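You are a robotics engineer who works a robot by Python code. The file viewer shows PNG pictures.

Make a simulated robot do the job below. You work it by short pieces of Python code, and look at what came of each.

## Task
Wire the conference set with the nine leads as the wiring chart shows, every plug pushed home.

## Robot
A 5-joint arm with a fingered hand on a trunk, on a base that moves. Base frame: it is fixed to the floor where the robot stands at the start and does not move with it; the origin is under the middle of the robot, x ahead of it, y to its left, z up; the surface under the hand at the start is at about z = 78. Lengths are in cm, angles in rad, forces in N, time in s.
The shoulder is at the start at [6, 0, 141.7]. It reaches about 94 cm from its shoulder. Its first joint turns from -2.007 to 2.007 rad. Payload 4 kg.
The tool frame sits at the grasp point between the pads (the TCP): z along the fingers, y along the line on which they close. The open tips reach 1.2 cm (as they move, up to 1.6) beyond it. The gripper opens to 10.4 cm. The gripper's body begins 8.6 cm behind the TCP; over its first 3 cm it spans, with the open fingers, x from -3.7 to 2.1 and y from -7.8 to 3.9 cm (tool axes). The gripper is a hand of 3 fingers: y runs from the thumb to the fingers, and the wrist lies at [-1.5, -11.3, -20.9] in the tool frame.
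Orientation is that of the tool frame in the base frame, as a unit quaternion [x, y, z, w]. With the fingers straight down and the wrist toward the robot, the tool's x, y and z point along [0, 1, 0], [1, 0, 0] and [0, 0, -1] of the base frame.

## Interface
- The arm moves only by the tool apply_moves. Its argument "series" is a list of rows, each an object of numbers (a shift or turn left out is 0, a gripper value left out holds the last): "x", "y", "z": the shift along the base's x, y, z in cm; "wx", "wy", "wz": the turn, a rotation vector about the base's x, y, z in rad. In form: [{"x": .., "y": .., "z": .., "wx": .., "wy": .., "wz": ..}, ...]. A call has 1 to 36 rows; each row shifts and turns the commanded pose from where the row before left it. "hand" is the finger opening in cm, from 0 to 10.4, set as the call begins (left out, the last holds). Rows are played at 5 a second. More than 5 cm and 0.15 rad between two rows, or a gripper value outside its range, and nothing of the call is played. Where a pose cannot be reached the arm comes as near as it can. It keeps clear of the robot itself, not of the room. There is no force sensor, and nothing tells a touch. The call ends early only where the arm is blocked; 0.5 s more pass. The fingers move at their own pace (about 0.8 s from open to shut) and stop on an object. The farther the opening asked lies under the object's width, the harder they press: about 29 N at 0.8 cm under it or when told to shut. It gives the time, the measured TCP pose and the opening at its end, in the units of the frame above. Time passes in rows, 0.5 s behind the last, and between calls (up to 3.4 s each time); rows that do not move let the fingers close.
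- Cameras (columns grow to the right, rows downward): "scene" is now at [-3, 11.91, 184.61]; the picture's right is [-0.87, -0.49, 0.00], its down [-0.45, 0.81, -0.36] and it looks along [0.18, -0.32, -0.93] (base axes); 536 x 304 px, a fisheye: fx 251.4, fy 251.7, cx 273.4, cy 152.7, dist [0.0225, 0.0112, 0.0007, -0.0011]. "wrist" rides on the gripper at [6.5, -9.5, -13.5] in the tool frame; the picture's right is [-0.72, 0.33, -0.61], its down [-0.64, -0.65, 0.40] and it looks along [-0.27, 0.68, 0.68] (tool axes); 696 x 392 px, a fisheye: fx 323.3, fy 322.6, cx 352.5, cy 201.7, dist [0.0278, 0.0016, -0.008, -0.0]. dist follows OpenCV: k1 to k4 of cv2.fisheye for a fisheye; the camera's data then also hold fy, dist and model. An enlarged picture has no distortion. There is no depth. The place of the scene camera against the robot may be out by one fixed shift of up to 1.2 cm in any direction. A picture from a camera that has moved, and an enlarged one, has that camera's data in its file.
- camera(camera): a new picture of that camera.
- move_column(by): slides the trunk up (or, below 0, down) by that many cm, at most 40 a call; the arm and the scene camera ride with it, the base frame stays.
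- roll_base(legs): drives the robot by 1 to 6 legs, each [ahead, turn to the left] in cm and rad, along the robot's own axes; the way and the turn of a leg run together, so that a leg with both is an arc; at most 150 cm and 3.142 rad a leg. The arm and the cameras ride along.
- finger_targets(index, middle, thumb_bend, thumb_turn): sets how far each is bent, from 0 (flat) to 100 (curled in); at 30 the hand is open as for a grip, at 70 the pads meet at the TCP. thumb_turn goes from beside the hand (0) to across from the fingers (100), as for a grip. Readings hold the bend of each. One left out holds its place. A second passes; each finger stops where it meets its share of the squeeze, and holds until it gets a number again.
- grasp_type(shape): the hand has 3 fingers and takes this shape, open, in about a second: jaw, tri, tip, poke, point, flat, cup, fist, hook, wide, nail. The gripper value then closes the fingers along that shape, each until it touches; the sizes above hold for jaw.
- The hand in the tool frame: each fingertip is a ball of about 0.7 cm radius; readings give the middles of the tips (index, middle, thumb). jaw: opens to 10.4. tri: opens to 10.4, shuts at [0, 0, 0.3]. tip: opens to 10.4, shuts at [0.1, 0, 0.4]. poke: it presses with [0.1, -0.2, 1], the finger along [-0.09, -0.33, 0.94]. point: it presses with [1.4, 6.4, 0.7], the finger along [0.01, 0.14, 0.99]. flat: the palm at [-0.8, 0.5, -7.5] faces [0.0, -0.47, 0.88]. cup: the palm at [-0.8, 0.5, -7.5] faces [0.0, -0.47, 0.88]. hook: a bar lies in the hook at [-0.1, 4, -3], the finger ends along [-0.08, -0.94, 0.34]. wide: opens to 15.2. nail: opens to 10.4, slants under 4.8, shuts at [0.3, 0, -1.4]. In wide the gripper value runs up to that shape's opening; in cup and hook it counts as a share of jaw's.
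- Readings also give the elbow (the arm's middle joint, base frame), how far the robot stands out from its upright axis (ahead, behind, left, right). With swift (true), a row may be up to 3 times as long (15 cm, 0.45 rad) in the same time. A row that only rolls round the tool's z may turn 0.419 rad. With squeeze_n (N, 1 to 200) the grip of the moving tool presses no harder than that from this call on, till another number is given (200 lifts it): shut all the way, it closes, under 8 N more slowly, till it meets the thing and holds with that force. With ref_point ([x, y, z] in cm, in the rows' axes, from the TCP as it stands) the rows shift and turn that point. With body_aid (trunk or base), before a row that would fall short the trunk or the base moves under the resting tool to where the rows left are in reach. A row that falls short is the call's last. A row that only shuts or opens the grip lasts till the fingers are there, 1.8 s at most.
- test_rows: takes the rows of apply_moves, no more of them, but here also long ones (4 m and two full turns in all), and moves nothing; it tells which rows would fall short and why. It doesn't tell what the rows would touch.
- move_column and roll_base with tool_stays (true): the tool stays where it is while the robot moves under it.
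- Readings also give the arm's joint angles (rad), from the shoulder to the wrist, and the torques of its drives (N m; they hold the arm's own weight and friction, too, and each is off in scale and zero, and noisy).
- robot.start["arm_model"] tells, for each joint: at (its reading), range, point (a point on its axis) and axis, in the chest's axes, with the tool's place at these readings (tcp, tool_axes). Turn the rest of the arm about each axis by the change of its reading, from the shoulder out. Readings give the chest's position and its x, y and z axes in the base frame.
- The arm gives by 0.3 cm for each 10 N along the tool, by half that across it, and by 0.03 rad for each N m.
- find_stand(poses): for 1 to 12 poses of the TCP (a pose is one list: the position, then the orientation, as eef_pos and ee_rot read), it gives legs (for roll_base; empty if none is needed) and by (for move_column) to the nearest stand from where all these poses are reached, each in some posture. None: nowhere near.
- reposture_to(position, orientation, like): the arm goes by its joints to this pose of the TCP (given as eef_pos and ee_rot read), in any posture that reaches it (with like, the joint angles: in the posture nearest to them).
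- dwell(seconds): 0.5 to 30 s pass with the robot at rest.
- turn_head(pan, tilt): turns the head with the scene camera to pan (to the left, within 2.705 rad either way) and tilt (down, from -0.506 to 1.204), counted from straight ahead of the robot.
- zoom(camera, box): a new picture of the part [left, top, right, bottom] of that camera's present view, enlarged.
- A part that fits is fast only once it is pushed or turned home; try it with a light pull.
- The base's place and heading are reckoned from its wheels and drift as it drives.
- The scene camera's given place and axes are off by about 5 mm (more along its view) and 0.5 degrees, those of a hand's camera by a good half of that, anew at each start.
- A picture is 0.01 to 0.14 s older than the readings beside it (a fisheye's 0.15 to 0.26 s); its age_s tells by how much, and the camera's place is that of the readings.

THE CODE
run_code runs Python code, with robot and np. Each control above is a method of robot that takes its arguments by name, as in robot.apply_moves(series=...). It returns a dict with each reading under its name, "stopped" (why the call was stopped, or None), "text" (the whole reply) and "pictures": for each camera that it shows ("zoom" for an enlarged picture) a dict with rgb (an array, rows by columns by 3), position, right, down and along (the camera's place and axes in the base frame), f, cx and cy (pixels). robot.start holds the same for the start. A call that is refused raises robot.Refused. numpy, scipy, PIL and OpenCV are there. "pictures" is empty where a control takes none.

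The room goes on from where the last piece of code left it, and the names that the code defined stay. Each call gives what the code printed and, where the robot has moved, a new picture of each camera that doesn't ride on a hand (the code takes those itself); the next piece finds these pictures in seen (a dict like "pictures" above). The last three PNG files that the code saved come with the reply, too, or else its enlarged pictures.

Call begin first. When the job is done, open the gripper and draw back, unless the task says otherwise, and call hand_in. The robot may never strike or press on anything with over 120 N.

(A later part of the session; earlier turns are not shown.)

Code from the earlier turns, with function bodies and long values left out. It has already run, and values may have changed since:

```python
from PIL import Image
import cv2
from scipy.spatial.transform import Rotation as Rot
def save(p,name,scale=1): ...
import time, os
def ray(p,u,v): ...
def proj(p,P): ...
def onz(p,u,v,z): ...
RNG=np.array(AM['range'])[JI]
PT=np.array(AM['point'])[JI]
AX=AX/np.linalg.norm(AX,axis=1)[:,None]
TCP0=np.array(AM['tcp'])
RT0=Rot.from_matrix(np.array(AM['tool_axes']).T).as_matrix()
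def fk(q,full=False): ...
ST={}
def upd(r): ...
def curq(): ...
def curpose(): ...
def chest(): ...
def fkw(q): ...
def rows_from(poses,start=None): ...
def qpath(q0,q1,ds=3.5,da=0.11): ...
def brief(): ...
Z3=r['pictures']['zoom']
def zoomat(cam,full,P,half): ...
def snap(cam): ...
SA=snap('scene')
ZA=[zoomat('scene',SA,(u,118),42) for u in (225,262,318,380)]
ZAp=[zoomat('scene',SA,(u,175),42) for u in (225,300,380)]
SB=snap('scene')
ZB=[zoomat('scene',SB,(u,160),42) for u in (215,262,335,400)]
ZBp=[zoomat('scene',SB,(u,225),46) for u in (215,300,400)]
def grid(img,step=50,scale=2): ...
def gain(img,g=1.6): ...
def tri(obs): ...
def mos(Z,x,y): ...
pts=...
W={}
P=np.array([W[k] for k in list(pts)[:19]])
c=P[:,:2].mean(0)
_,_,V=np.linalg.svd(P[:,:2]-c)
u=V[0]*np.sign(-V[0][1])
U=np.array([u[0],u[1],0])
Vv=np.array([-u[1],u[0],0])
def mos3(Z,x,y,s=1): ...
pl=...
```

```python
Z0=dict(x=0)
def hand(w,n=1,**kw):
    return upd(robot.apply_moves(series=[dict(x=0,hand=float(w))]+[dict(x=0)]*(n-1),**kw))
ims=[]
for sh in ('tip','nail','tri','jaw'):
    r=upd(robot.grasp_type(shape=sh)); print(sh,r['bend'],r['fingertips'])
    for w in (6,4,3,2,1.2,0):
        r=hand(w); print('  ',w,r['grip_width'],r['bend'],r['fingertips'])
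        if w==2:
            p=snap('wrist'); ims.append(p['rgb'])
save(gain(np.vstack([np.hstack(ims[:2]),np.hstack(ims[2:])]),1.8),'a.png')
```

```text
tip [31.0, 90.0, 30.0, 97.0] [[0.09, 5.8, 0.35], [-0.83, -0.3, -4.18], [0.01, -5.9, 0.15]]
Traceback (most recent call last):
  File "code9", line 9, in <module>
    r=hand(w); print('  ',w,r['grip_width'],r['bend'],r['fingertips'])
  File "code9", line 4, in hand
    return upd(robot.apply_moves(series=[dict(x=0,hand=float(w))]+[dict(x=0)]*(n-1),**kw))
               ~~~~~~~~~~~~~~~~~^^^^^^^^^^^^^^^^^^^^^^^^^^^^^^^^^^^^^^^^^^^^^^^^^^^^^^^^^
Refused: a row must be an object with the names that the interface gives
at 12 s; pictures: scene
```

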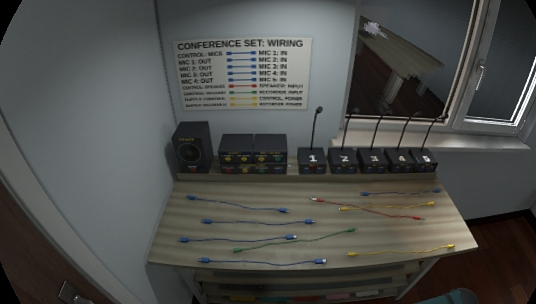

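```python
def hand(w,n=1,**kw):
    return upd(robot.apply_moves(series=[dict(x=0)]*n,hand=float(w),**kw))
ims=[]
for sh in ('tip','nail','tri','jaw'):
    r=upd(robot.grasp_type(shape=sh)); print(sh,r['bend'],r['fingertips'])
    for w in (6,4,3,2,1.2,0):
        r=hand(w); print('  ',w,r['grip_width'],r['bend'],r['fingertips'])
        if w==2:
            p=snap('wrist'); ims.append(p['rgb'])
save(gain(np.vstack([np.hstack(ims[:2]),np.hstack(ims[2:])]),1.8),'a.png')
```

```text
tip [31.0, 93.0, 30.0, 97.0] [[-0.06, 5.83, 0.16], [-0.88, -0.49, -4.71], [0.02, -6.0, 0.2]]
   6 5.83 [47.0, 93.0, 47.0, 100.0] [[-0.01, 3.56, 0.46], [-0.88, -0.49, -4.71], [0.02, -3.78, 0.3]]
   4 3.84 [57.0, 93.0, 55.0, 100.0] [[0.14, 2.42, 0.25], [-0.87, -0.37, -4.76], [0.06, -2.49, 0.22]]
   3 2.99 [59.0, 93.0, 59.0, 100.0] [[-0.01, 2.15, 0.38], [-0.87, -0.38, -4.69], [0.01, -2.15, 0.35]]
   2 1.93 [64.0, 93.0, 63.0, 100.0] [[-0.05, 1.57, 0.34], [-0.87, -0.38, -4.69], [-0.03, -1.47, 0.25]]
   1.2 0.87 [65.0, 93.0, 67.0, 100.0] [[0.1, 1.3, 0.41], [-0.87, -0.38, -4.69], [0.0, -1.33, 0.28]]
   0 0.0 [70.0, 94.0, 70.0, 100.0] [[0.24, 0.31, 0.37], [-0.89, -0.43, -4.84], [-0.13, -0.56, 0.29]]
nail [34.0, 93.0, 32.0, 98.0] [[-0.02, 5.22, 0.4], [-0.91, -0.39, -4.62], [-0.03, -5.06, 0.36]]
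   6 5.98 [51.0, 93.0, 38.0, 100.0] [[0.03, 3.67, -0.46], [-0.91, -0.39, -4.62], [-0.08, -3.78, -0.56]]
   4 4.14 [65.0, 93.0, 43.0, 100.0] [[0.16, 2.73, -1.47], [-0.91, -0.39, -4.62], [0.09, -2.83, -1.5]]
   3 2.94 [70.0, 93.0, 50.0, 100.0] [[0.24, 2.27, -1.33], [-0.85, -0.36, -4.75], [0.14, -2.26, -1.56]]
   2 1.98 [72.0, 93.0, 50.0, 100.0] [[0.25, 1.69, -1.35], [-0.95, -0.38, -4.71], [0.31, -1.73, -1.52]]
   1.2 1.13 [73.0, 93.0, 50.0, 100.0] [[0.25, 1.35, -1.34], [-0.95, -0.38, -4.71], [0.27, -1.39, -1.5]]
   0 0.01 [77.0, 96.0, 100.0, 100.0] [[0.46, 0.2, -1.49], [-0.86, -0.36, -5.14], [0.21, -0.7, -1.6]]
tri [34.0, 36.0, 33.0, 98.0] [[0.66, 5.17, 0.48], [-1.13, 5.11, 0.5], [-0.08, -5.64, 0.26]]
   6 6.09 [47.0, 47.0, 46.0, 100.0] [[0.93, 3.74, 0.36], [-0.89, 3.68, 0.41], [0.02, -3.76, 0.3]]
   4 3.94 [55.0, 55.0, 55.0, 100.0] [[0.9, 2.79, 0.36], [-0.92, 2.69, 0.45], [0.0, -2.77, 0.23]]
   3 2.67 [59.0, 59.0, 60.0, 100.0] [[0.95, 2.09, 0.35], [-0.85, 2.11, 0.47], [-0.03, -2.12, 0.33]]
   2 1.72 [63.0, 63.0, 64.0, 100.0] [[0.87, 1.58, 0.45], [-0.89, 1.64, 0.36], [0.03, -1.46, 0.22]]
   1.2 1.07 [66.0, 66.0, 66.0, 100.0] [[0.91, 1.28, 0.36], [-0.8, 1.24, 0.36], [-0.03, -1.09, 0.17]]
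   0 0.0 [71.0, 71.0, 70.0, 100.0] [[0.8, 0.39, 0.35], [-1.03, 0.33, 0.34], [-0.06, -0.17, 0.16]]
jaw [33.0, 35.0, 33.0, 99.0] [[0.77, 5.26, 0.51], [-1.07, 5.1, 0.58], [-0.1, -4.87, 0.37]]
   6 6.08 [47.0, 47.0, 46.0, 100.0] [[0.55, 3.74, 0.39], [-1.07, 3.71, 0.39], [0.01, -3.74, 0.3]]
   4 3.91 [55.0, 55.0, 56.0, 100.0] [[0.62, 2.62, 0.47], [-1.08, 2.71, 0.38], [0.08, -2.77, 0.34]]
   3 2.81 [60.0, 59.0, 60.0, 100.0] [[0.65, 2.02, 0.45], [-1.06, 2.18, 0.36], [0.0, -1.91, 0.23]]
   2 1.87 [63.0, 62.0, 63.0, 100.0] [[0.55, 1.66, 0.39], [-1.07, 1.75, 0.44], [-0.02, -1.62, 0.34]]
   1.2 1.01 [66.0, 66.0, 67.0, 100.0] [[0.55, 1.22, 0.44], [-1.06, 1.31, 0.22], [0.0, -1.2, 0.32]]
   0 0.01 [68.0, 70.0, 70.0, 100.0] [[0.67, 0.47, 0.52], [-1.09, 0.49, 0.4], [-0.02, -0.42, 0.41]]
at 44 s; pictures: scene, a.png
```

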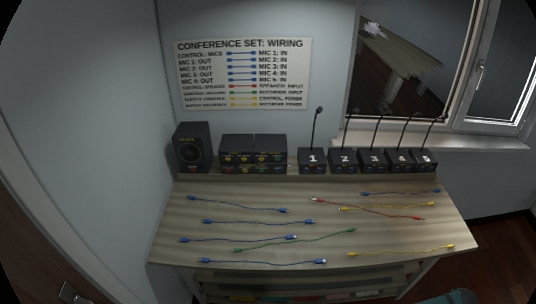

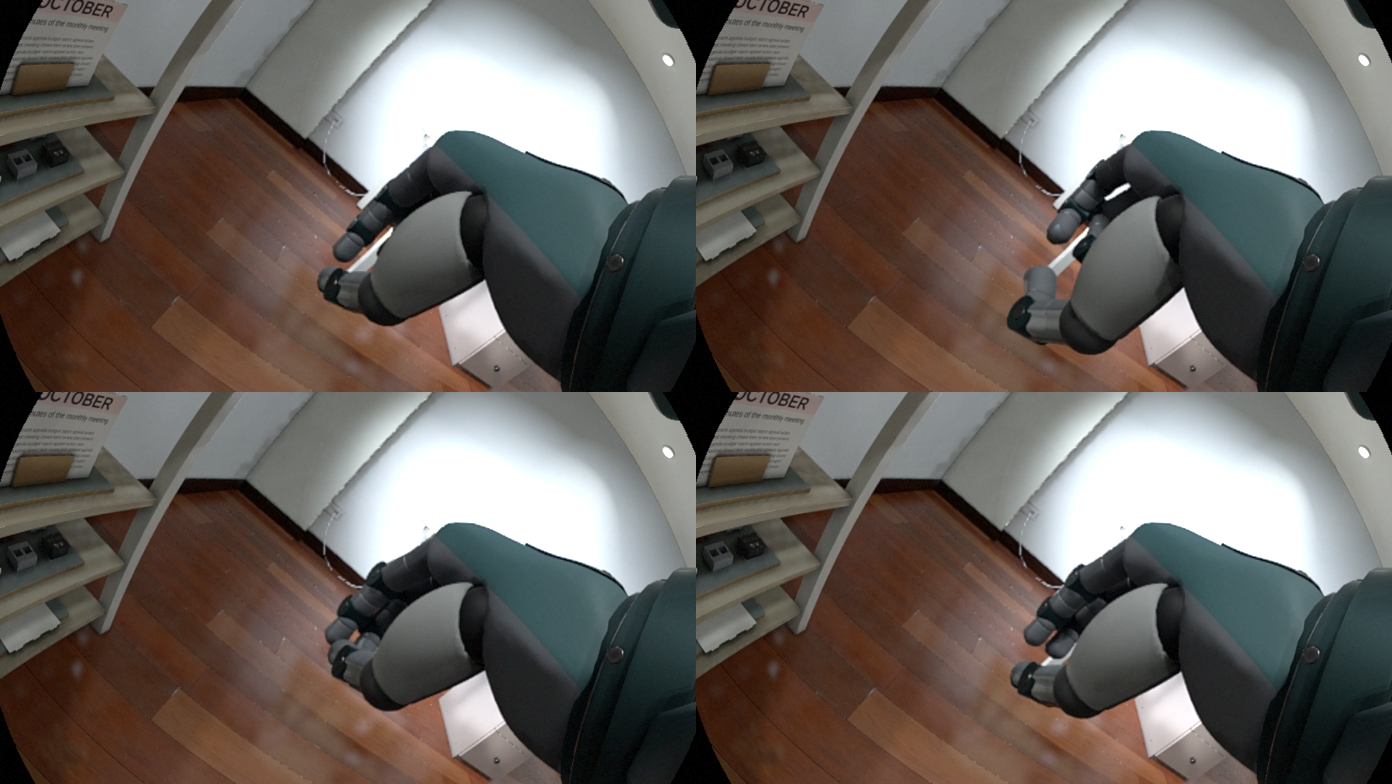

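```python
r=upd(robot.grasp_type(shape='tip')); r=hand(2)
p=snap('wrist'); z1=zoomat('wrist',p,(360,260),75)
r=upd(robot.grasp_type(shape='tri')); r=hand(2)
p=snap('wrist'); z2=zoomat('wrist',p,(360,260),75)
save(gain(np.hstack([z1['rgb'],z2['rgb']]),1.8),'a.png')
r=upd(robot.grasp_type(shape='tri'))
for tt in (100,85,70,50):
    for tb in (30,50,65,80):
        r=upd(robot.finger_targets(index=30,middle=30,thumb_bend=tb,thumb_turn=tt)); print(tt,tb,r['bend'],r['fingertips'][2])
r=upd(robot.finger_targets(thumb_bend=20,thumb_turn=100))
for b in (10,30,50,60,70,75,80,90,100):
    r=upd(robot.finger_targets(index=b,middle=b)); print(b,r['bend'],r['fingertips'][:2])
r=upd(robot.grasp_type(shape='tri'))
```

```text
100 30 [32.0, 30.0, 30.0, 97.0] [-0.05, -5.91, 0.29]
100 50 [32.0, 30.0, 49.0, 99.0] [0.01, -3.48, 0.35]
100 65 [31.0, 30.0, 66.0, 100.0] [-0.01, -1.55, 0.28]
100 80 [31.0, 30.0, 83.0, 100.0] [0.37, 1.11, -0.51]
85 30 [31.0, 30.0, 33.0, 84.0] [2.3, -5.36, 0.25]
85 50 [31.0, 30.0, 43.0, 93.0] [2.45, -3.6, 0.12]
85 65 [31.0, 30.0, 44.0, 90.0] [1.91, -1.57, 0.28]
85 80 [31.0, 30.0, 81.0, 92.0] [1.74, 0.82, -0.47]
70 30 [31.0, 30.0, 33.0, 69.0] [4.43, -5.56, -0.38]
70 50 [31.0, 30.0, 40.0, 80.0] [4.61, -3.47, -0.5]
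70 65 [31.0, 30.0, 67.0, 75.0] [3.89, -1.58, -0.11]
70 80 [31.0, 30.0, 92.0, 52.0] [3.6, 0.78, -0.68]
50 30 [31.0, 30.0, 33.0, 49.0] [7.02, -5.22, -1.85]
50 50 [31.0, 30.0, 41.0, 60.0] [7.08, -2.99, -1.9]
50 65 [31.0, 30.0, 42.0, 43.0] [6.05, -1.25, -1.32]
50 80 [31.0, 30.0, 88.0, 34.0] [5.15, 0.91, -1.65]
10 [13.0, 10.0, 18.0, 100.0] [[0.93, 8.01, -0.86], [-1.14, 9.23, -0.75]]
30 [33.0, 29.0, 21.0, 97.0] [[0.55, 5.43, 0.4], [-1.11, 6.04, 0.46]]
50 [36.0, 50.0, 22.0, 97.0] [[0.72, 4.88, 0.41], [-1.17, 3.37, 0.36]]
60 [59.0, 60.0, 22.0, 97.0] [[0.55, 2.09, 0.42], [-1.23, 2.03, 0.42]]
70 [69.0, 70.0, 21.0, 97.0] [[0.57, 0.75, 0.37], [-1.1, 0.63, 0.43]]
75 [74.0, 75.0, 20.0, 97.0] [[0.57, -0.27, -0.36], [-0.93, -0.32, -0.38]]
80 [80.0, 80.0, 24.0, 99.0] [[0.49, -1.15, -1.24], [-1.04, -1.03, -1.63]]
90 [87.0, 90.0, 26.0, 99.0] [[0.38, -1.59, -3.14], [-0.99, -1.32, -3.9]]
100 [97.0, 100.0, 26.0, 99.0] [[0.49, -1.08, -5.24], [-1.07, -0.7, -5.71]]
at 81 s; pictures: scene, a.png
```

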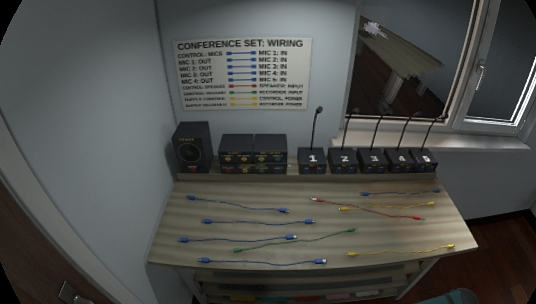

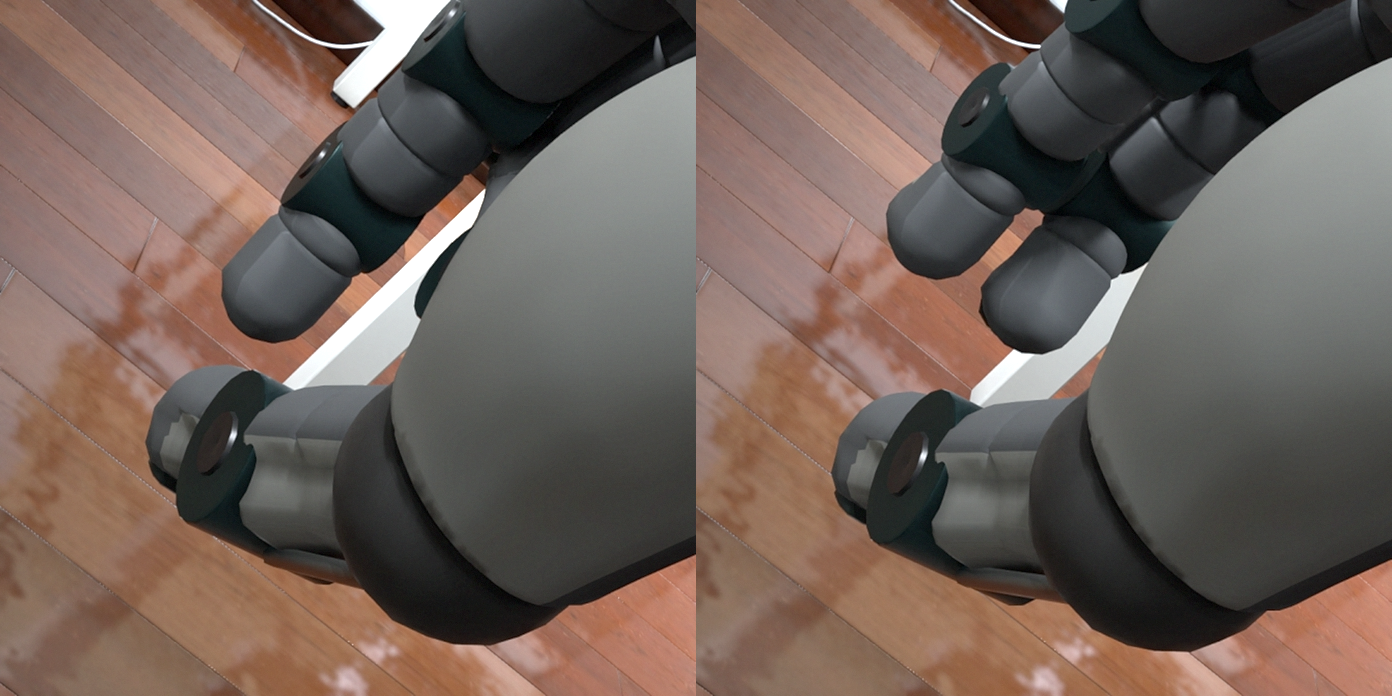

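```python
def solve_view(q0,target_fn):
    pass
def goq(q1,hand=None,ds=3.5,da=0.11,test=False):
    q0=curq()
    qs=qpath(q0,np.array(q1,float),ds,da)
    poses=[fkw(q) for q in qs]
    rows=rows_from(poses,start=fkw(q0))
    for i in range(0,len(rows),36):
        if test: print(robot.test_rows(series=rows[i:i+36])['text']); return
        r=upd(robot.apply_moves(series=rows[i:i+36],**({} if hand is None else dict(hand=hand))))
        if r['stopped']: print('STOP',r['stopped']); break
    return r
r=upd(robot.turn_head(pan=0.3,tilt=1.2))
p=snap('scene'); save(gain(p['rgb'],1.8),'a.png',2)
q=np.array([1.75,1.2,1.0,1.6,0.0]); print(fkw(q)[0], fkw(q)[1]@np.array([-0.27,0.68,0.68]))
r=goq(q); brief(); print(r['text'])
p=snap('wrist'); save(gain(p['rgb'],1.8),'b.png',2); print(p['position'],p['along'])
```

```text
[ -0.869 -46.209  81.412] [-0.181  0.517 -0.835]
t 91.1 pos [-0.66, -46.07, 81.28] rot [0.791, -0.073, 0.054, -0.605] q [1.749 1.199 1.005 1.599 0.005] w 9.77 base [0.41, -0.22, 0.004] chest [-0.03, -0.03, 106.88]
time_s: 91.1
eef_pos: [-0.66, -46.07, 81.28]
ee_rot: [0.791, -0.073, 0.054, -0.605]
grip_width: 9.77
shape: tri
bend: [30.0, 30.0, 34.0, 97.0]
fingertips: [[0.95, 5.79, 0.3], [-0.95, 5.91, 0.39], [-0.05, -6.01, 0.15]]
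joint angles: [1.749, 1.199, 0.0, 1.005, 0.0, 1.599, 0.005]
joint torques: [-0.4, -24.1, 0.28, -6.49, -0.21, 0.63, 0.01]
elbow: [0.09, -32.45, 115.61]
joints allow a turn about the tool's z of: [0.0, 0.0]
trunk travel left (down, up): [-58.0, 41.0]
robot x, y, heading: [0.41, -0.22, 0.004]
stands out: [28.6, 28.6, 32.6, 68.8]
chest position: [-0.03, -0.03, 106.88]
chest axes: [[1.0, 0.0, 0.0], [0.0, 1.0, 0.0001], [0.0, -0.0001, 1.0]]
head pan, tilt: [0.3, 1.199]
[  3.73 -57.65  93.94] [-0.18   0.518 -0.836]
at 91 s; pictures: scene, a.png, b.png
```

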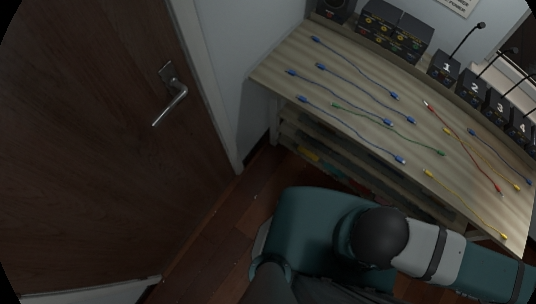

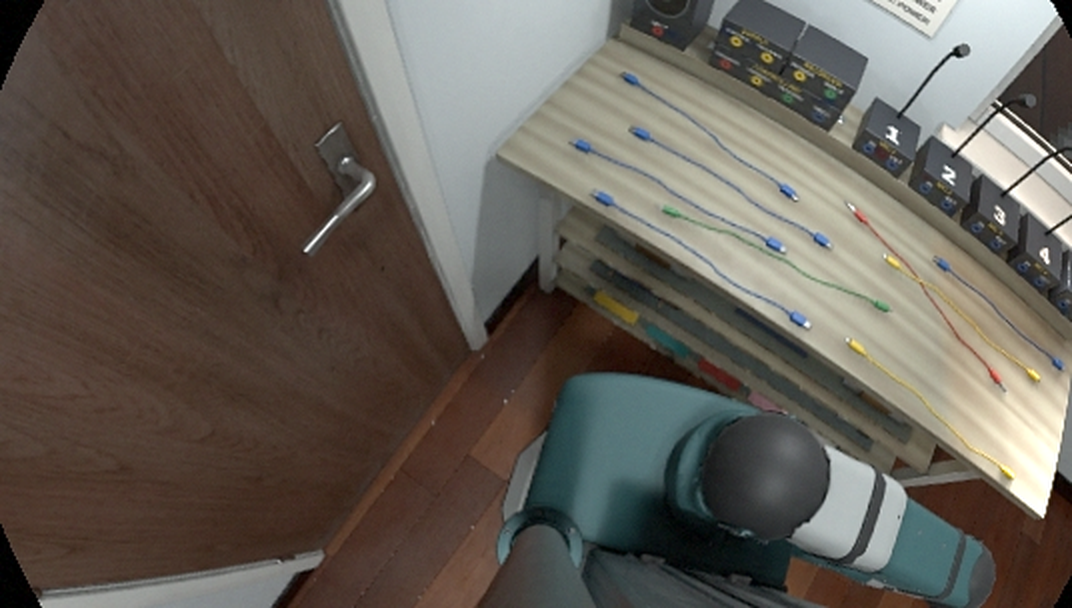

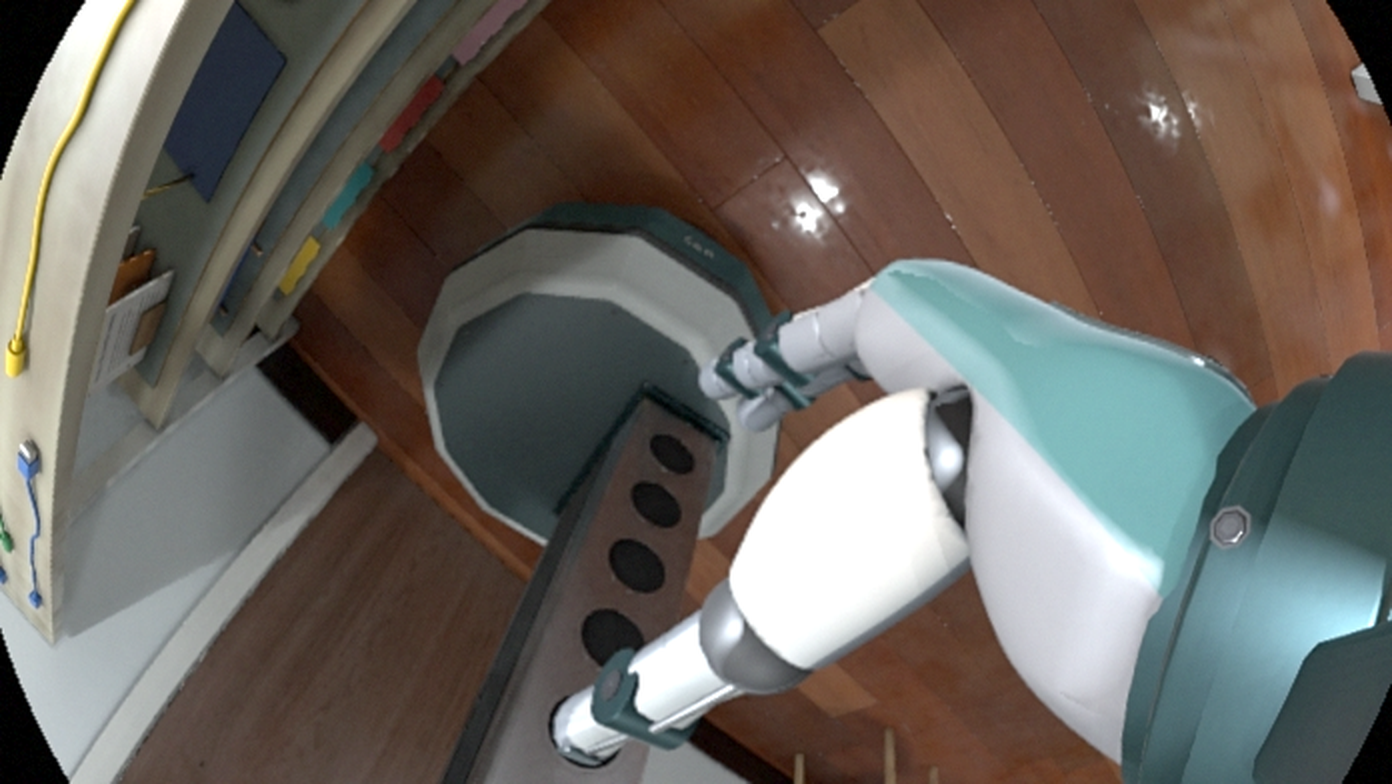

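```python
def D(X): X=np.asarray(X); return np.array([X@U,X@Vv,X[2]])
ps=seen['scene']; pw=p
for n,(x,y) in dict(leg=(548,291),frame=(476,350),frame2=(487,342),skirt=(535,290),doorbot=(325,548)).items(): print(n,D(onz(ps,x/2,y/2,0)))
for n,(x,y) in dict(leg=(296,330),frame=(375,440)).items(): print('w',n,D(onz(pw,x/2,y/2,0)))
X,e=tri([(ps,307/2,252/2),(SA,152,281)]);print('handle',D(X),e)
r=upd(robot.turn_head(pan=-0.311,tilt=1.0))
p1=snap('scene'); save(gain(p1['rgb'],1.8),'a.png',2)
q=np.array([1.75,1.5,1.0,0.6,-0.0]); 
r=goq(q); brief()
p2=snap('wrist'); save(gain(p2['rgb'],1.8),'b.png',2); print(p2['position'],p2['along'])
```

```text
leg [-54.115  46.129   0.   ]
frame [-61.109  16.97    0.   ]
frame2 [-59.862  21.05    0.   ]
skirt [-57.764  44.006   0.   ]
doorbot [-61.479 -61.333   0.   ]
w leg [-56.481  46.887   0.   ]
w frame [-62.88   17.849   0.   ]
handle [-56.757  -0.845  99.962] 0.10917986838450208
t 97.6 pos [-2.42, -55.53, 55.89] rot [0.951, -0.086, 0.026, -0.296] q [1.749 1.501 0.99  0.609 0.002] w 9.77 base [0.41, -0.22, 0.004] chest [-0.03, -0.04, 106.89]
[  3.93 -56.37  72.52] [-0.295 -0.128 -0.947]
at 98 s; pictures: scene, a.png, b.png
```

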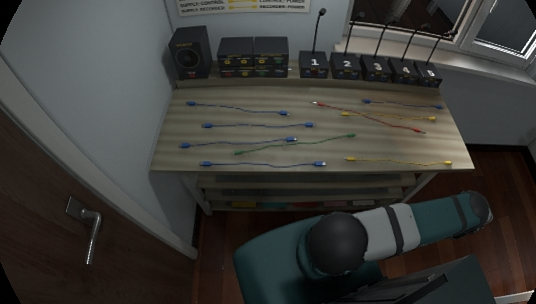

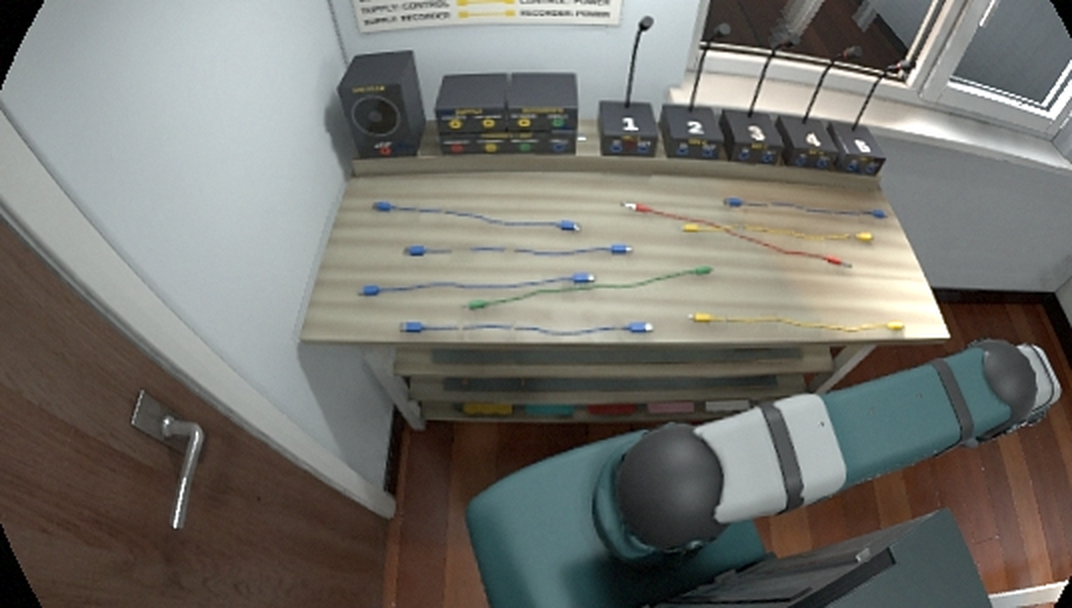

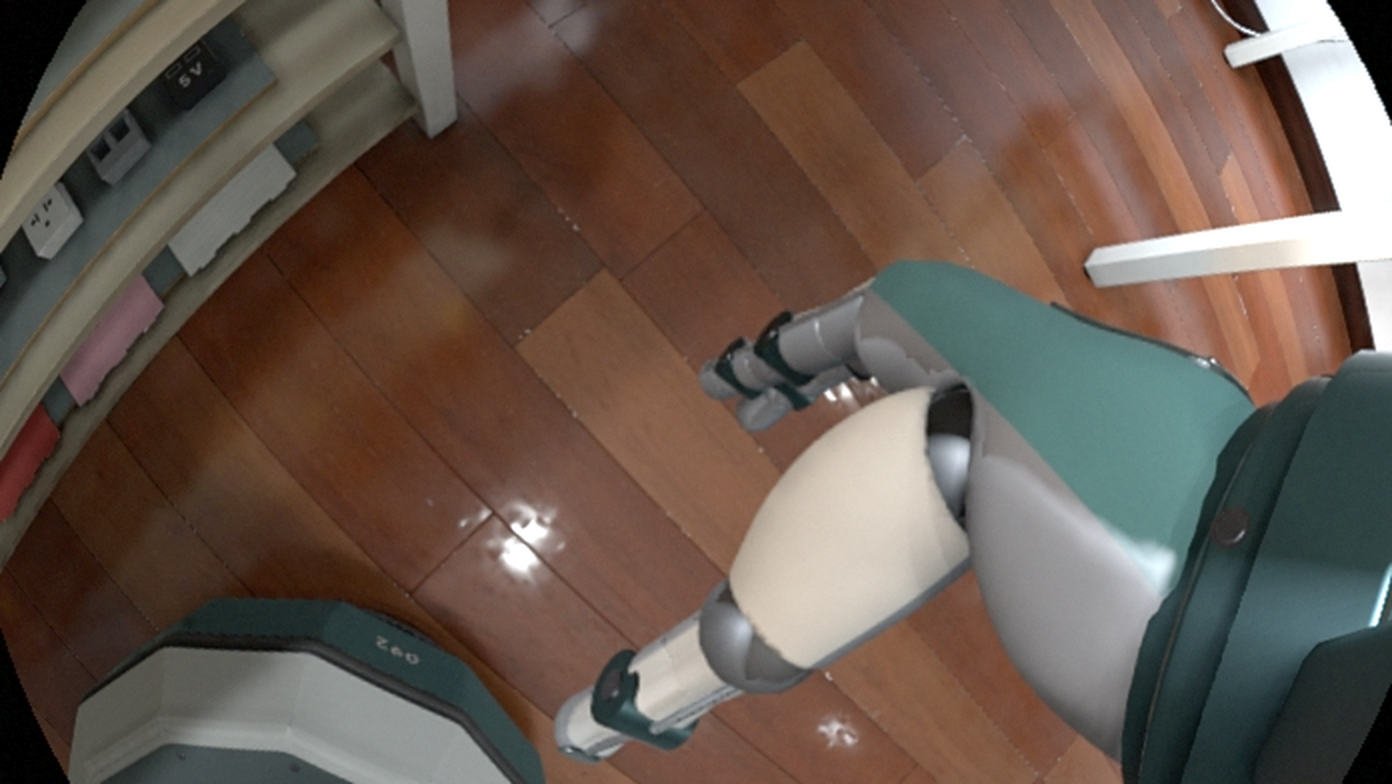

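```python
from scipy.optimize import least_squares
WR=RT0.T@(PT[3]-TCP0); AT=RT0.T@AX[4]
def Rz(a): return Rot.from_rotvec([0,0,a]).as_matrix()
def rv(w): return Rot.from_rotvec(np.asarray(w,float)).as_matrix()
def logR(R): return Rot.from_matrix(R).as_rotvec()
def basepose():
    c,A=chest(); return np.array([c[0],c[1],np.arctan2(A[1,0],A[0,0])])
r=upd(robot.move_column(by=28)); brief()
r=goq([1.75,1.3,2.0,-1.2,0]); brief()
r=upd(robot.roll_base(legs=[[0,-0.311]])); print(r['text'])
r=goq([0.0,1.1,1.9,-1.0,0]); brief(); print(basepose())
r=upd(robot.turn_head(pan=0,tilt=0.9))
p=snap('wrist'); save(gain(p['rgb'],1.5),'a.png',1.5)
```

```text
t 103.9 pos [-2.23, -55.53, 83.94] rot [0.951, -0.085, 0.026, -0.295] q [1.749 1.492 1.    0.606 0.003] w 9.77 base [0.41, -0.22, 0.004] chest [-0.04, -0.08, 134.51]
t 106.5 pos [-1.56, -49.95, 89.57] rot [0.977, -0.086, -0.02, 0.196] q [ 1.751  1.3    1.998 -1.199 -0.005] w 9.77 base [0.41, -0.22, 0.004] chest [-0.04, -0.06, 134.51]
time_s: 108.0
eef_pos: [-17.46, -46.75, 89.38]
ee_rot: [0.95, -0.244, -0.051, 0.189]
grip_width: 9.77
shape: tri
bend: [30.0, 30.0, 34.0, 97.0]
fingertips: [[0.95, 5.79, 0.3], [-0.95, 5.91, 0.39], [-0.05, -6.01, 0.15]]
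joint angles: [1.751, 1.299, 0.0, 1.998, 0.0, -1.196, -0.005]
joint torques: [0.58, -17.97, 0.32, -1.51, -0.21, -0.86, 0.11]
elbow: [-10.48, -31.28, 140.13]
trunk travel left (down, up): [-85.8, 13.2]
robot x, y, heading: [0.27, -0.16, -0.326]
stands out: [28.6, 28.6, 32.6, 56.5]
chest position: [-0.03, -0.06, 134.52]
chest axes: [[0.9474, -0.3201, -0.0001], [0.3201, 0.9474, 0.0001], [0.0001, -0.0001, 1.0]]
head pan, tilt: [-0.309, 0.998]
t 114.8 pos [63.49, -19.93, 99.04] rot [0.788, 0.566, 0.141, 0.198] q [ 0.002  1.098  1.902 -0.998 -0.003] w 9.77 base [0.27, -0.16, -0.325] chest [-0.02, -0.03, 134.51]
[-0.02  -0.03  -0.325]
at 116 s; pictures: scene, a.png
```

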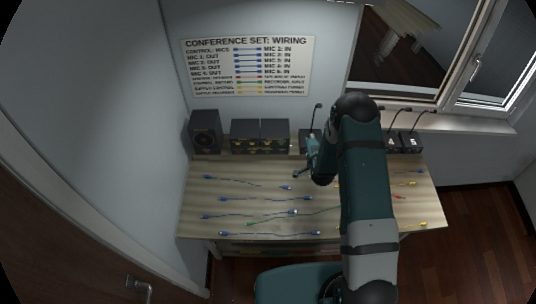

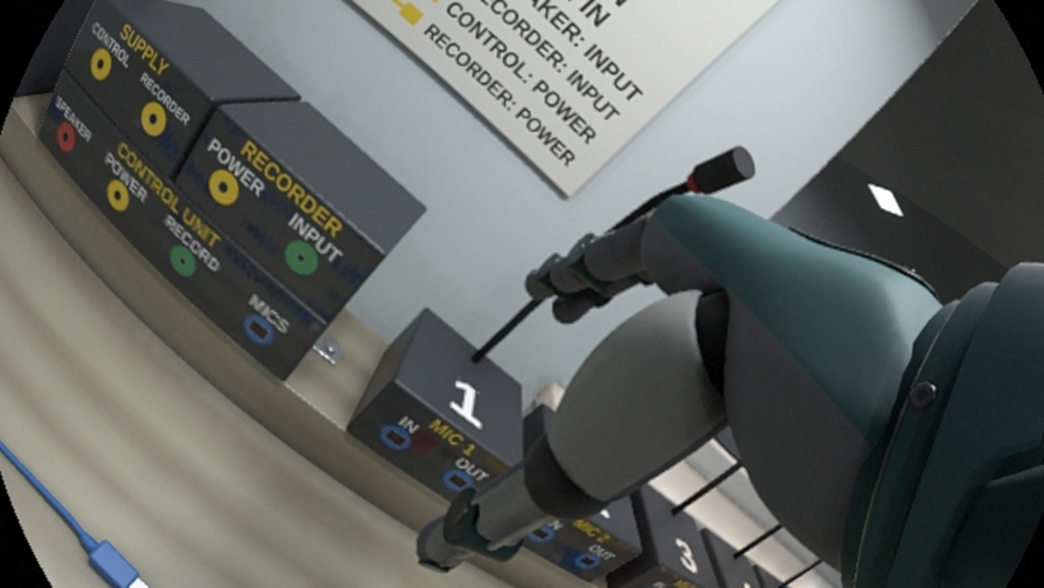

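```python
for b,a in (((723,549),(738,653)),((912,549),(907,654))):
    X,e=tri([mos(ZB,*b),mos(ZA,*a)]); print('head',D(X),e)
X,e=tri([mos(ZB,605,748),mos(ZA,638,783)]); print('neck foot',D(X),e)
X,e=tri([mos(ZB,650,618),mos(ZA,683,685)]); print('neck bend',D(X),e)
lib=r'''
DF=dict(yaw=-1.882,t=np.zeros(3))
def RD(): return Rz(DF['yaw'])
def b2d(p): return (np.asarray(p,float)-DF['t'])@RD()
def d2b(p): return np.asarray(p,float)@RD().T+DF['t']
def poseD():
    p,R=curpose(); return b2d(p),RD().T@R
def chestD():
    c,A=chest(); return b2d(c),RD().T@A
def standD():
    c,A=chestD(); return np.array([c[0],c[1],np.arctan2(A[1,0],A[0,0])])
def fkD(q,ch=None):
    c,A=ch or chestD(); p,R=fk(q); return c+A@p,A@R
def chestat(u,v,h,z): return np.array([u,v,z],float),Rz(h)
CAL=dict(wrist=np.zeros(6),scene=np.zeros(6),sh=np.zeros(3))
def fixcam(p,cam,cal=None,A=None):
    cal=cal or CAL
    C=np.stack([p['right'],p['down'],p['along']],1); C=Rot.from_matrix(C).as_matrix()
    pos=p['position']+C@cal[cam][:3]; C=C@rv(cal[cam][3:])
    if cam=='scene': pos=pos+(A if A is not None else chest()[1])@cal['sh']
    return pos,C
def toD(p,cam):
    pos,C=fixcam(p,cam); C=RD().T@C
    o=dict(p); o.update(position=b2d(pos),right=C[:,0],down=C[:,1],along=C[:,2],raw=p,cam=cam,tool=poseD(),toolb=curpose(),A=chest()[1],tips=np.array(ST['fingertips']))
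    return o
def shot(cam): return toD(robot.camera(camera=cam)['pictures'][cam],cam)
def zshot(full,P,half):
    u,v=proj(full,P) if len(P)==3 else P
    H,W=full['rgb'].shape[:2]
    u=min(max(u,half*0.6),W-half*0.6); v=min(max(v,half*0.6),H-half*0.6)
    box=[max(0,u-half),max(0,v-half),min(W,u+half),min(H,v+half)]
    return toD(robot.zoom(camera=full['cam'],box=[int(round(b)) for b in box])['pictures']['zoom'],full['cam'])
def rect(p,O,eu,ev,w,h,res,img=None):
    nx,ny=int(round(w/res)),int(round(h/res))
    xs=(np.arange(nx)-(nx-1)/2)*res; ys=((ny-1)/2-np.arange(ny))*res
    P=np.asarray(O,float)+xs[None,:,None]*np.asarray(eu,float)+ys[:,None,None]*np.asarray(ev,float)
    m=proj(p,P).astype(np.float32)
    if p.get('model')!='fisheye': m[((P-p['position'])@p['along'])<=0]=-1
    return cv2.remap(p['rgb'] if img is None else img,m[...,0],m[...,1],cv2.INTER_CUBIC)
EU,EV,EZ=np.eye(3)
# clearance model
ZD=78.5; VP=76.4
def boxes():
    B=[('desk',[-60,36,ZD-4],[69,95,ZD]),('riser',[-58,VP,0],[66,95,ZD+5]),('stack',[-37,VP,0],[-9,95,ZD+17.5]),('spk',[-55.5,VP,0],[-42,95,ZD+24]),('mics',[-4.5,VP,0],[62.5,95,ZD+11.5]),
       ('wall',[-200,91,0],[300,200,300]),('lwall',[-200,-200,0],[-60,200,300]),('handle',[-70,-5,95],[-55,14,105])]
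    for u in (1.5,15.3,29,42.8,56.5):
        B.append(('head',[u-1.5,HV-1,HZ-3],[u+1.5,90,HZ+2])); B.append(('neck',[u-0.6,82,80],[u+0.6,90,HZ]))
    return B
HV=74;HZ=109
def spheres(q,ch=None,w=None):
    c,A=ch or chestD(); p,R,pts=fk(q,True); p=c+A@p; R=A@R; pts=[c+A@x for x in pts]
    w=ST['grip_width'] if w is None else w; h=w/2+0.7
    S=[('tip',[0,h,0.35],0.75),('tip',[0,-h,0.3],0.75),('f',[0,h+0.2,-1.5],0.9),('f',[0,-h-0.2,-1.6],1.0),('f',[0,h*0.7+1.5,-3.6],1.0),('f',[0,-h*0.7-1.4,-4.5],1.3),('f',[0,-h*0.4-2.5,-7],1.8),('f',[0,h*0.3+2,-7],1.4),('mid',[-1,1.5,-4.2],1.4),
       ('palm',[-0.8,1.2,-10],2.7),('palm',[-0.8,-2,-10.5],2.9),('palm',[-0.8,-5,-11],2.9),('cam',[6.5,-9.8,-14],2.6)]
    out=[(n,p+R@np.array(x),r) for n,x,r in S]
    for s in (0,4,8,11): out.append(('wrist',pts[3]+R@AT*s,4.6))
    for s in np.linspace(0,1,6): out.append(('fore',pts[2]+(pts[3]-pts[2])*s,5.2))
    return out
def clear(q,ch=None,w=None,skip=()):
    best=(99,'','')
    B=boxes(); lo=np.array([b[1] for b in B],float); hi=np.array([b[2] for b in B],float)
    for n,x,r in spheres(q,ch,w):
        if n in skip: continue
        d=np.linalg.norm(np.maximum(np.maximum(lo-x,x-hi),0),axis=1)-r; i=d.argmin()
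        if d[i]<best[0]: best=(round(float(d[i]),2),n,B[i][0])
    return best
def play(qs,hand=None,margin=1.0,skip=(),**kw):
    q0=curq()
    c=min(clear(q,skip=skip) for q in qs)
    if c[0]<margin: raise RuntimeError('clearance %s'%(c,))
    for q in qs:
        if (q<RNG[:,0]-0.02).any() or (q>RNG[:,1]+0.02).any(): raise RuntimeError('range %s'%q)
    rows=rows_from([fkw(q) for q in qs],start=fkw(q0))
    for i in range(0,len(rows),36):
        r=upd(robot.apply_moves(series=rows[i:i+36],**({} if hand is None else dict(hand=float(hand))),**kw))
        if r['stopped']: print('STOP',r['stopped']); break
    return r
def goq(q1,ds=3.5,da=0.11,**kw): return play(qpath(curq(),np.array(q1,float),ds,da),**kw)
def ikf(resid,q0=None,ch=None):
    ch=ch or chestD(); q0=curq() if q0 is None else np.array(q0,float)
    q0=np.clip(q0,RNG[:,0]+1e-3,RNG[:,1]-1e-3)
    s=least_squares(lambda q:resid(*fkD(q,ch)),q0,bounds=(RNG[:,0],RNG[:,1]),xtol=1e-9,ftol=1e-10)
    return s.x,s.fun
def ikpr(P,pitch,roll,ch=None,tp=np.zeros(3)):
    # tool point tp at P, roll axis 'pitch' below horizontal, given roll joint
    c,A=ch or chestD(); d=A.T@(np.asarray(P,float)-c)
    best=None
    for q0 in ([-np.arctan2(d[1],d[0]-6),1.3,1.5,-0.3,roll],[-np.arctan2(d[1],d[0]-6),1.9,2.0,-1.3,roll]):
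        def res(q):
            p,R=fk(q); return np.r_[p+R@tp-d,20*(q[1]+q[2]+q[3]-np.pi/2-pitch),20*(q[4]-roll)]
        s=least_squares(res,np.clip(q0,RNG[:,0]+1e-3,RNG[:,1]-1e-3),bounds=(RNG[:,0],RNG[:,1]))
        if best is None or s.cost<best.cost-1e-6: best=s
    if best.cost>1e-2: raise RuntimeError('ik %s %s'%(best.x,best.fun))
    return best.x
def brief():
    p,R=poseD(); print('t',ST['time_s'],'tcp',p.round(2),'q',curq(),'w',ST['grip_width'],'stand',standD().round(3),'z',ST['chest position'][2])
'''
exec(lib); open('lib1.py','w').write(lib)
brief(); print(clear(curq()))
t0=time.time(); f=shot('wrist'); print(time.time()-t0); z=zshot(f,[-19,76.3,89.8],120); print(time.time()-t0, z['f'])
save(gain(rect(z,[-20,76.3,89.8],EU,EZ,32,14,0.025)),'a.png')
save(gain(z['rgb']),'b.png')
```

```text
head [ 29.704  78.649 113.39 ] 0.03895043866175559
head [ 43.687  78.723 113.314] 0.17322218009888188
neck foot [29.383 85.988 89.864] 0.18769024388667946
neck bend [ 29.521  85.45  103.581] 0.15704610570571428
t 116.0 tcp [-0.67 66.47 99.05] q [ 0.002  1.098  1.902 -0.998 -0.002] w 9.77 stand [ 0.047 -0.016  1.557] z 134.52
(2.66, 'f', 'head')
3.1746277809143066
4.635983467102051 288.6
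at 118 s; pictures: a.png, b.png
```

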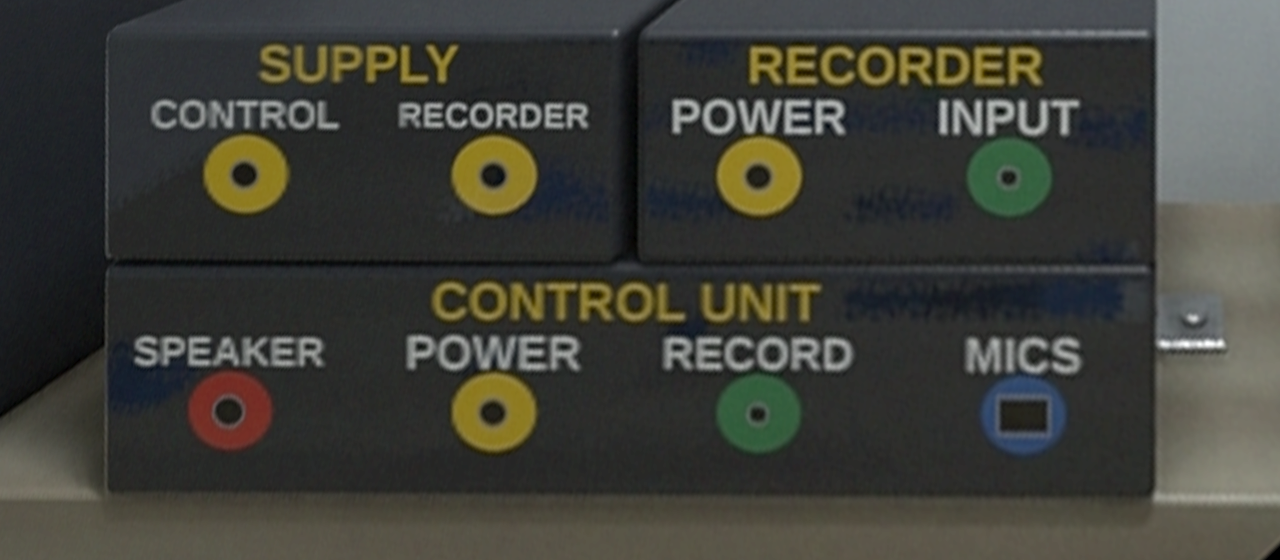

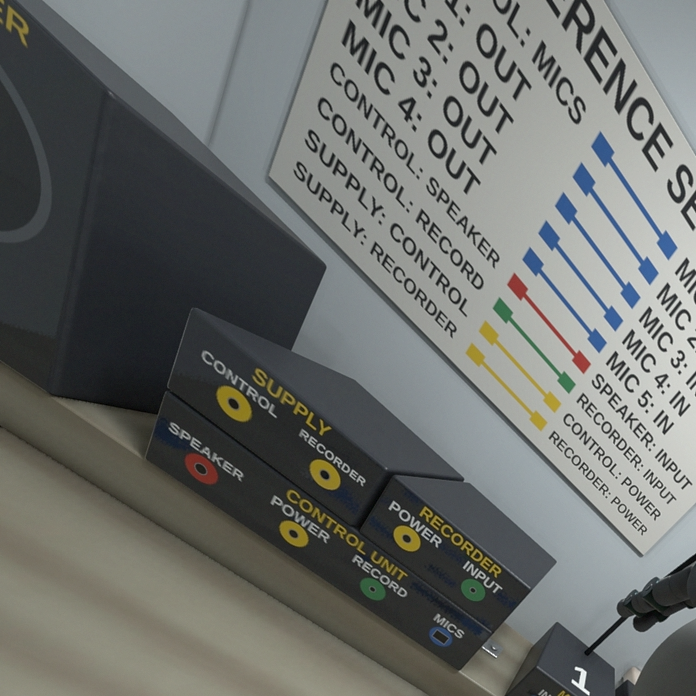

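```python
HV=78;HZ=113
LM={k:D(W[k]) for k in list(pts)[:19]}
for k in LM: LM[k][1]=76.3; LM[k][2]=92.8 if LM[k][2]>90 else 86.8
COL={k:('blue' if k[0]=='M' or k=='C_MIC' else 'red' if 'SPK' in k else 'green' if k in('C_REC','R_IN') else 'yellow') for k in LM}
lib=r'''
from scipy import ndimage as ndi
def cscore(img,col):
    f=img.astype(np.float32); r,g,b=f[...,0],f[...,1],f[...,2]
    return dict(red=r-np.maximum(g,b),green=g-np.maximum(r,b*0.9),yellow=np.minimum(r,g*1.15)-b,blue=(b+g)/2-r)[col]
RR=1.05
def findring(p,k,search=1.2,P=None,dbg=None):
    P=LM[k] if P is None else P; res=0.025; w=2*(RR+search+0.4)
    uv=proj(p,P); H,Wd=p['rgb'].shape[:2]
    if (P-p['position'])@p['along']<1 or not(5<uv[0]<Wd-5 and 5<uv[1]<H-5): return None
    im=rect(p,P,EU,EZ,w,w,res); s=cv2.GaussianBlur(cscore(im,COL[k]),(0,0),1.2); n=im.shape[0]; c0=(n-1)/2
    m=int((RR+0.35)/res); yy,xx=np.mgrid[-m:m+1,-m:m+1]*res; rr=np.hypot(xx,yy)
    K=((rr>RR-0.25)&(rr<RR-0.03)).astype(np.float32); K/=K.sum(); K2=((rr>RR+0.05)&(rr<RR+0.3)).astype(np.float32); K-=K2/K2.sum()
    cc=cv2.filter2D(s,-1,K); g=np.mgrid[:n,:n]; cc[np.hypot(g[0]-c0,g[1]-c0)>search/res]=-99
    cy,cx=np.unravel_index(cc.argmax(),cc.shape); con=cc.max()
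    if con<5: return None
    s=s+0.0
    for it in range(2):
        an=np.arange(72)*np.pi/36; rs=np.arange(RR-0.25,RR+0.25,0.01)/res
        pr=ndi.map_coordinates(s,[cy+np.sin(an)[:,None]*rs,cx+np.cos(an)[:,None]*rs],order=1)
        d=-ndi.gaussian_filter1d(pr,4,axis=1,order=1,mode='nearest'); j=d.argmax(1); st=d.max(1)
        ok=(st>0.45*np.percentile(st,75))&(j>2)&(j<len(rs)-3)
        if ok.sum()<36: return None
        X=cx+np.cos(an[ok])*rs[j[ok]]; Y=cy+np.sin(an[ok])*rs[j[ok]]
        f=least_squares(lambda a:np.r_[np.hypot(X-a[0],Y-a[1])-a[2],(a[2]-RR/res)*0.5],[cx,cy,RR/res],loss='soft_l1',f_scale=0.6); cx,cy,r=f.x
    e=np.abs(f.fun[:-1]); good=(e<1.6).sum()
    if dbg is not None:
        im=gain(im); cv2.circle(im,(int(cx*16),int(cy*16)),int(r*16),(255,0,255),1,cv2.LINE_AA,4); dbg.append(im)
    if good<36 or abs(r*res-RR)>0.09: return None
    Q=P+EU*(cx-c0)*res-EZ*(cy-c0)*res
    return dict(k=k,Q=Q,uv=proj(p,Q),r=r*res,good=int(good),con=float(con),p=p)
def lookrings(cam,keys,half=None,search=1.2,full=None,verbose=False):
    f=full or shot(cam); H,Wd=f['rgb'].shape[:2]; half=half or (70 if cam=='wrist' else 44)
    uv={k:proj(f,LM[k]) for k in keys if (LM[k]-f['position'])@f['along']>0}
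    uv={k:x for k,x in uv.items() if 15<x[0]<Wd-15 and 15<x[1]<H-15 and np.hypot(x[0]-f['cx'],x[1]-f['cy'])<f['f']*0.95}
    out=[]; left=list(uv)
    while left:
        pad={k:(RR+0.5*search)/np.linalg.norm(LM[k]-f['position'])*f['f']+2 for k in left}
        left.sort(key=lambda k:uv[k][0]); grp=[left[0]]
        for k in sorted(left[1:],key=lambda k:np.linalg.norm(uv[k]-uv[left[0]])):
            g=grp+[k]; lo=np.min([uv[x]-pad[x] for x in g],0); hi=np.max([uv[x]+pad[x] for x in g],0)
            if (hi-lo).max()<2*half: grp=g
        lo=np.min([uv[x]-pad[x] for x in grp],0); hi=np.max([uv[x]+pad[x] for x in grp],0)
        z=zshot(f,(lo+hi)/2,max((hi-lo).max()/2,50 if cam=='wrist' else 40))
        for k in grp:
            left.remove(k); o=findring(z,k,search)
            if o: out.append(o)
            if verbose: print(k,None if o is None else ((o['Q']-LM[k]).round(2),round(o['r'],3),o['good'],round(o['con'])))
    return out
'''
exec(lib); open('lib2.py','w').write(lib)
OBS=[]
r=hand(3)
t0=time.time()
o=lookrings('wrist',list(LM),search=2,verbose=True); OBS.append((0,'wrist',o)); print(time.time()-t0)
o=lookrings('scene',list(LM),search=2,verbose=True); OBS.append((0,'scene',o)); print(time.time()-t0)
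```

```text
C_PWR None
S_REC None
C_REC None
R_PWR None
C_MIC (array([ 2.24,  0.  , -0.39]), np.float64(1.007), 68, 9)
R_IN (array([ 2.2 ,  0.  , -0.43]), np.float64(1.009), 61, 16)
M1I (array([ 1.97,  0.  , -0.44]), np.float64(1.006), 62, 25)
M1O (array([ 1.83,  0.  , -0.47]), np.float64(1.012), 53, 27)
M2I (array([ 1.49,  0.  , -0.51]), np.float64(1.01), 58, 34)
M2O (array([ 1.55,  0.  , -0.54]), np.float64(1.016), 53, 32)
7.656914710998535
SPK (array([0.81, 0.  , 0.73]), np.float64(1.032), 56, 35)
C_SPK (array([0.62, 0.  , 0.5 ]), np.float64(1.037), 54, 37)
S_CTL (array([0.66, 0.  , 0.6 ]), np.float64(1.032), 64, 58)
C_PWR (array([0.56, 0.  , 0.39]), np.float64(1.034), 64, 55)
S_REC (array([0.56, 0.  , 0.49]), np.float64(1.035), 55, 60)
C_REC (array([0.52, 0.  , 0.28]), np.float64(1.041), 48, 20)
R_PWR (array([0.54, 0.  , 0.39]), np.float64(1.033), 61, 60)
C_MIC (array([0.51, 0.  , 0.16]), np.float64(1.052), 58, 21)
R_IN (array([0.51, 0.  , 0.28]), np.float64(1.043), 54, 21)
M1I (array([ 0.52,  0.  , -0.03]), np.float64(0.979), 44, 9)
M1O None
M2I None
M2O None
M3I None
M3O None
M4I None
M4O (array([ 0.89,  0.  , -0.79]), np.float64(1.066), 52, 16)
M5I (array([ 0.68,  0.  , -0.92]), np.float64(1.062), 38, 15)
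M5O (array([ 1.16,  0.  , -0.99]), np.float64(1.066), 38, 15)
12.835023403167725
at 122 s; pictures: scene, 132_zoom.png, 133_zoom.png, 134_zoom.png
```

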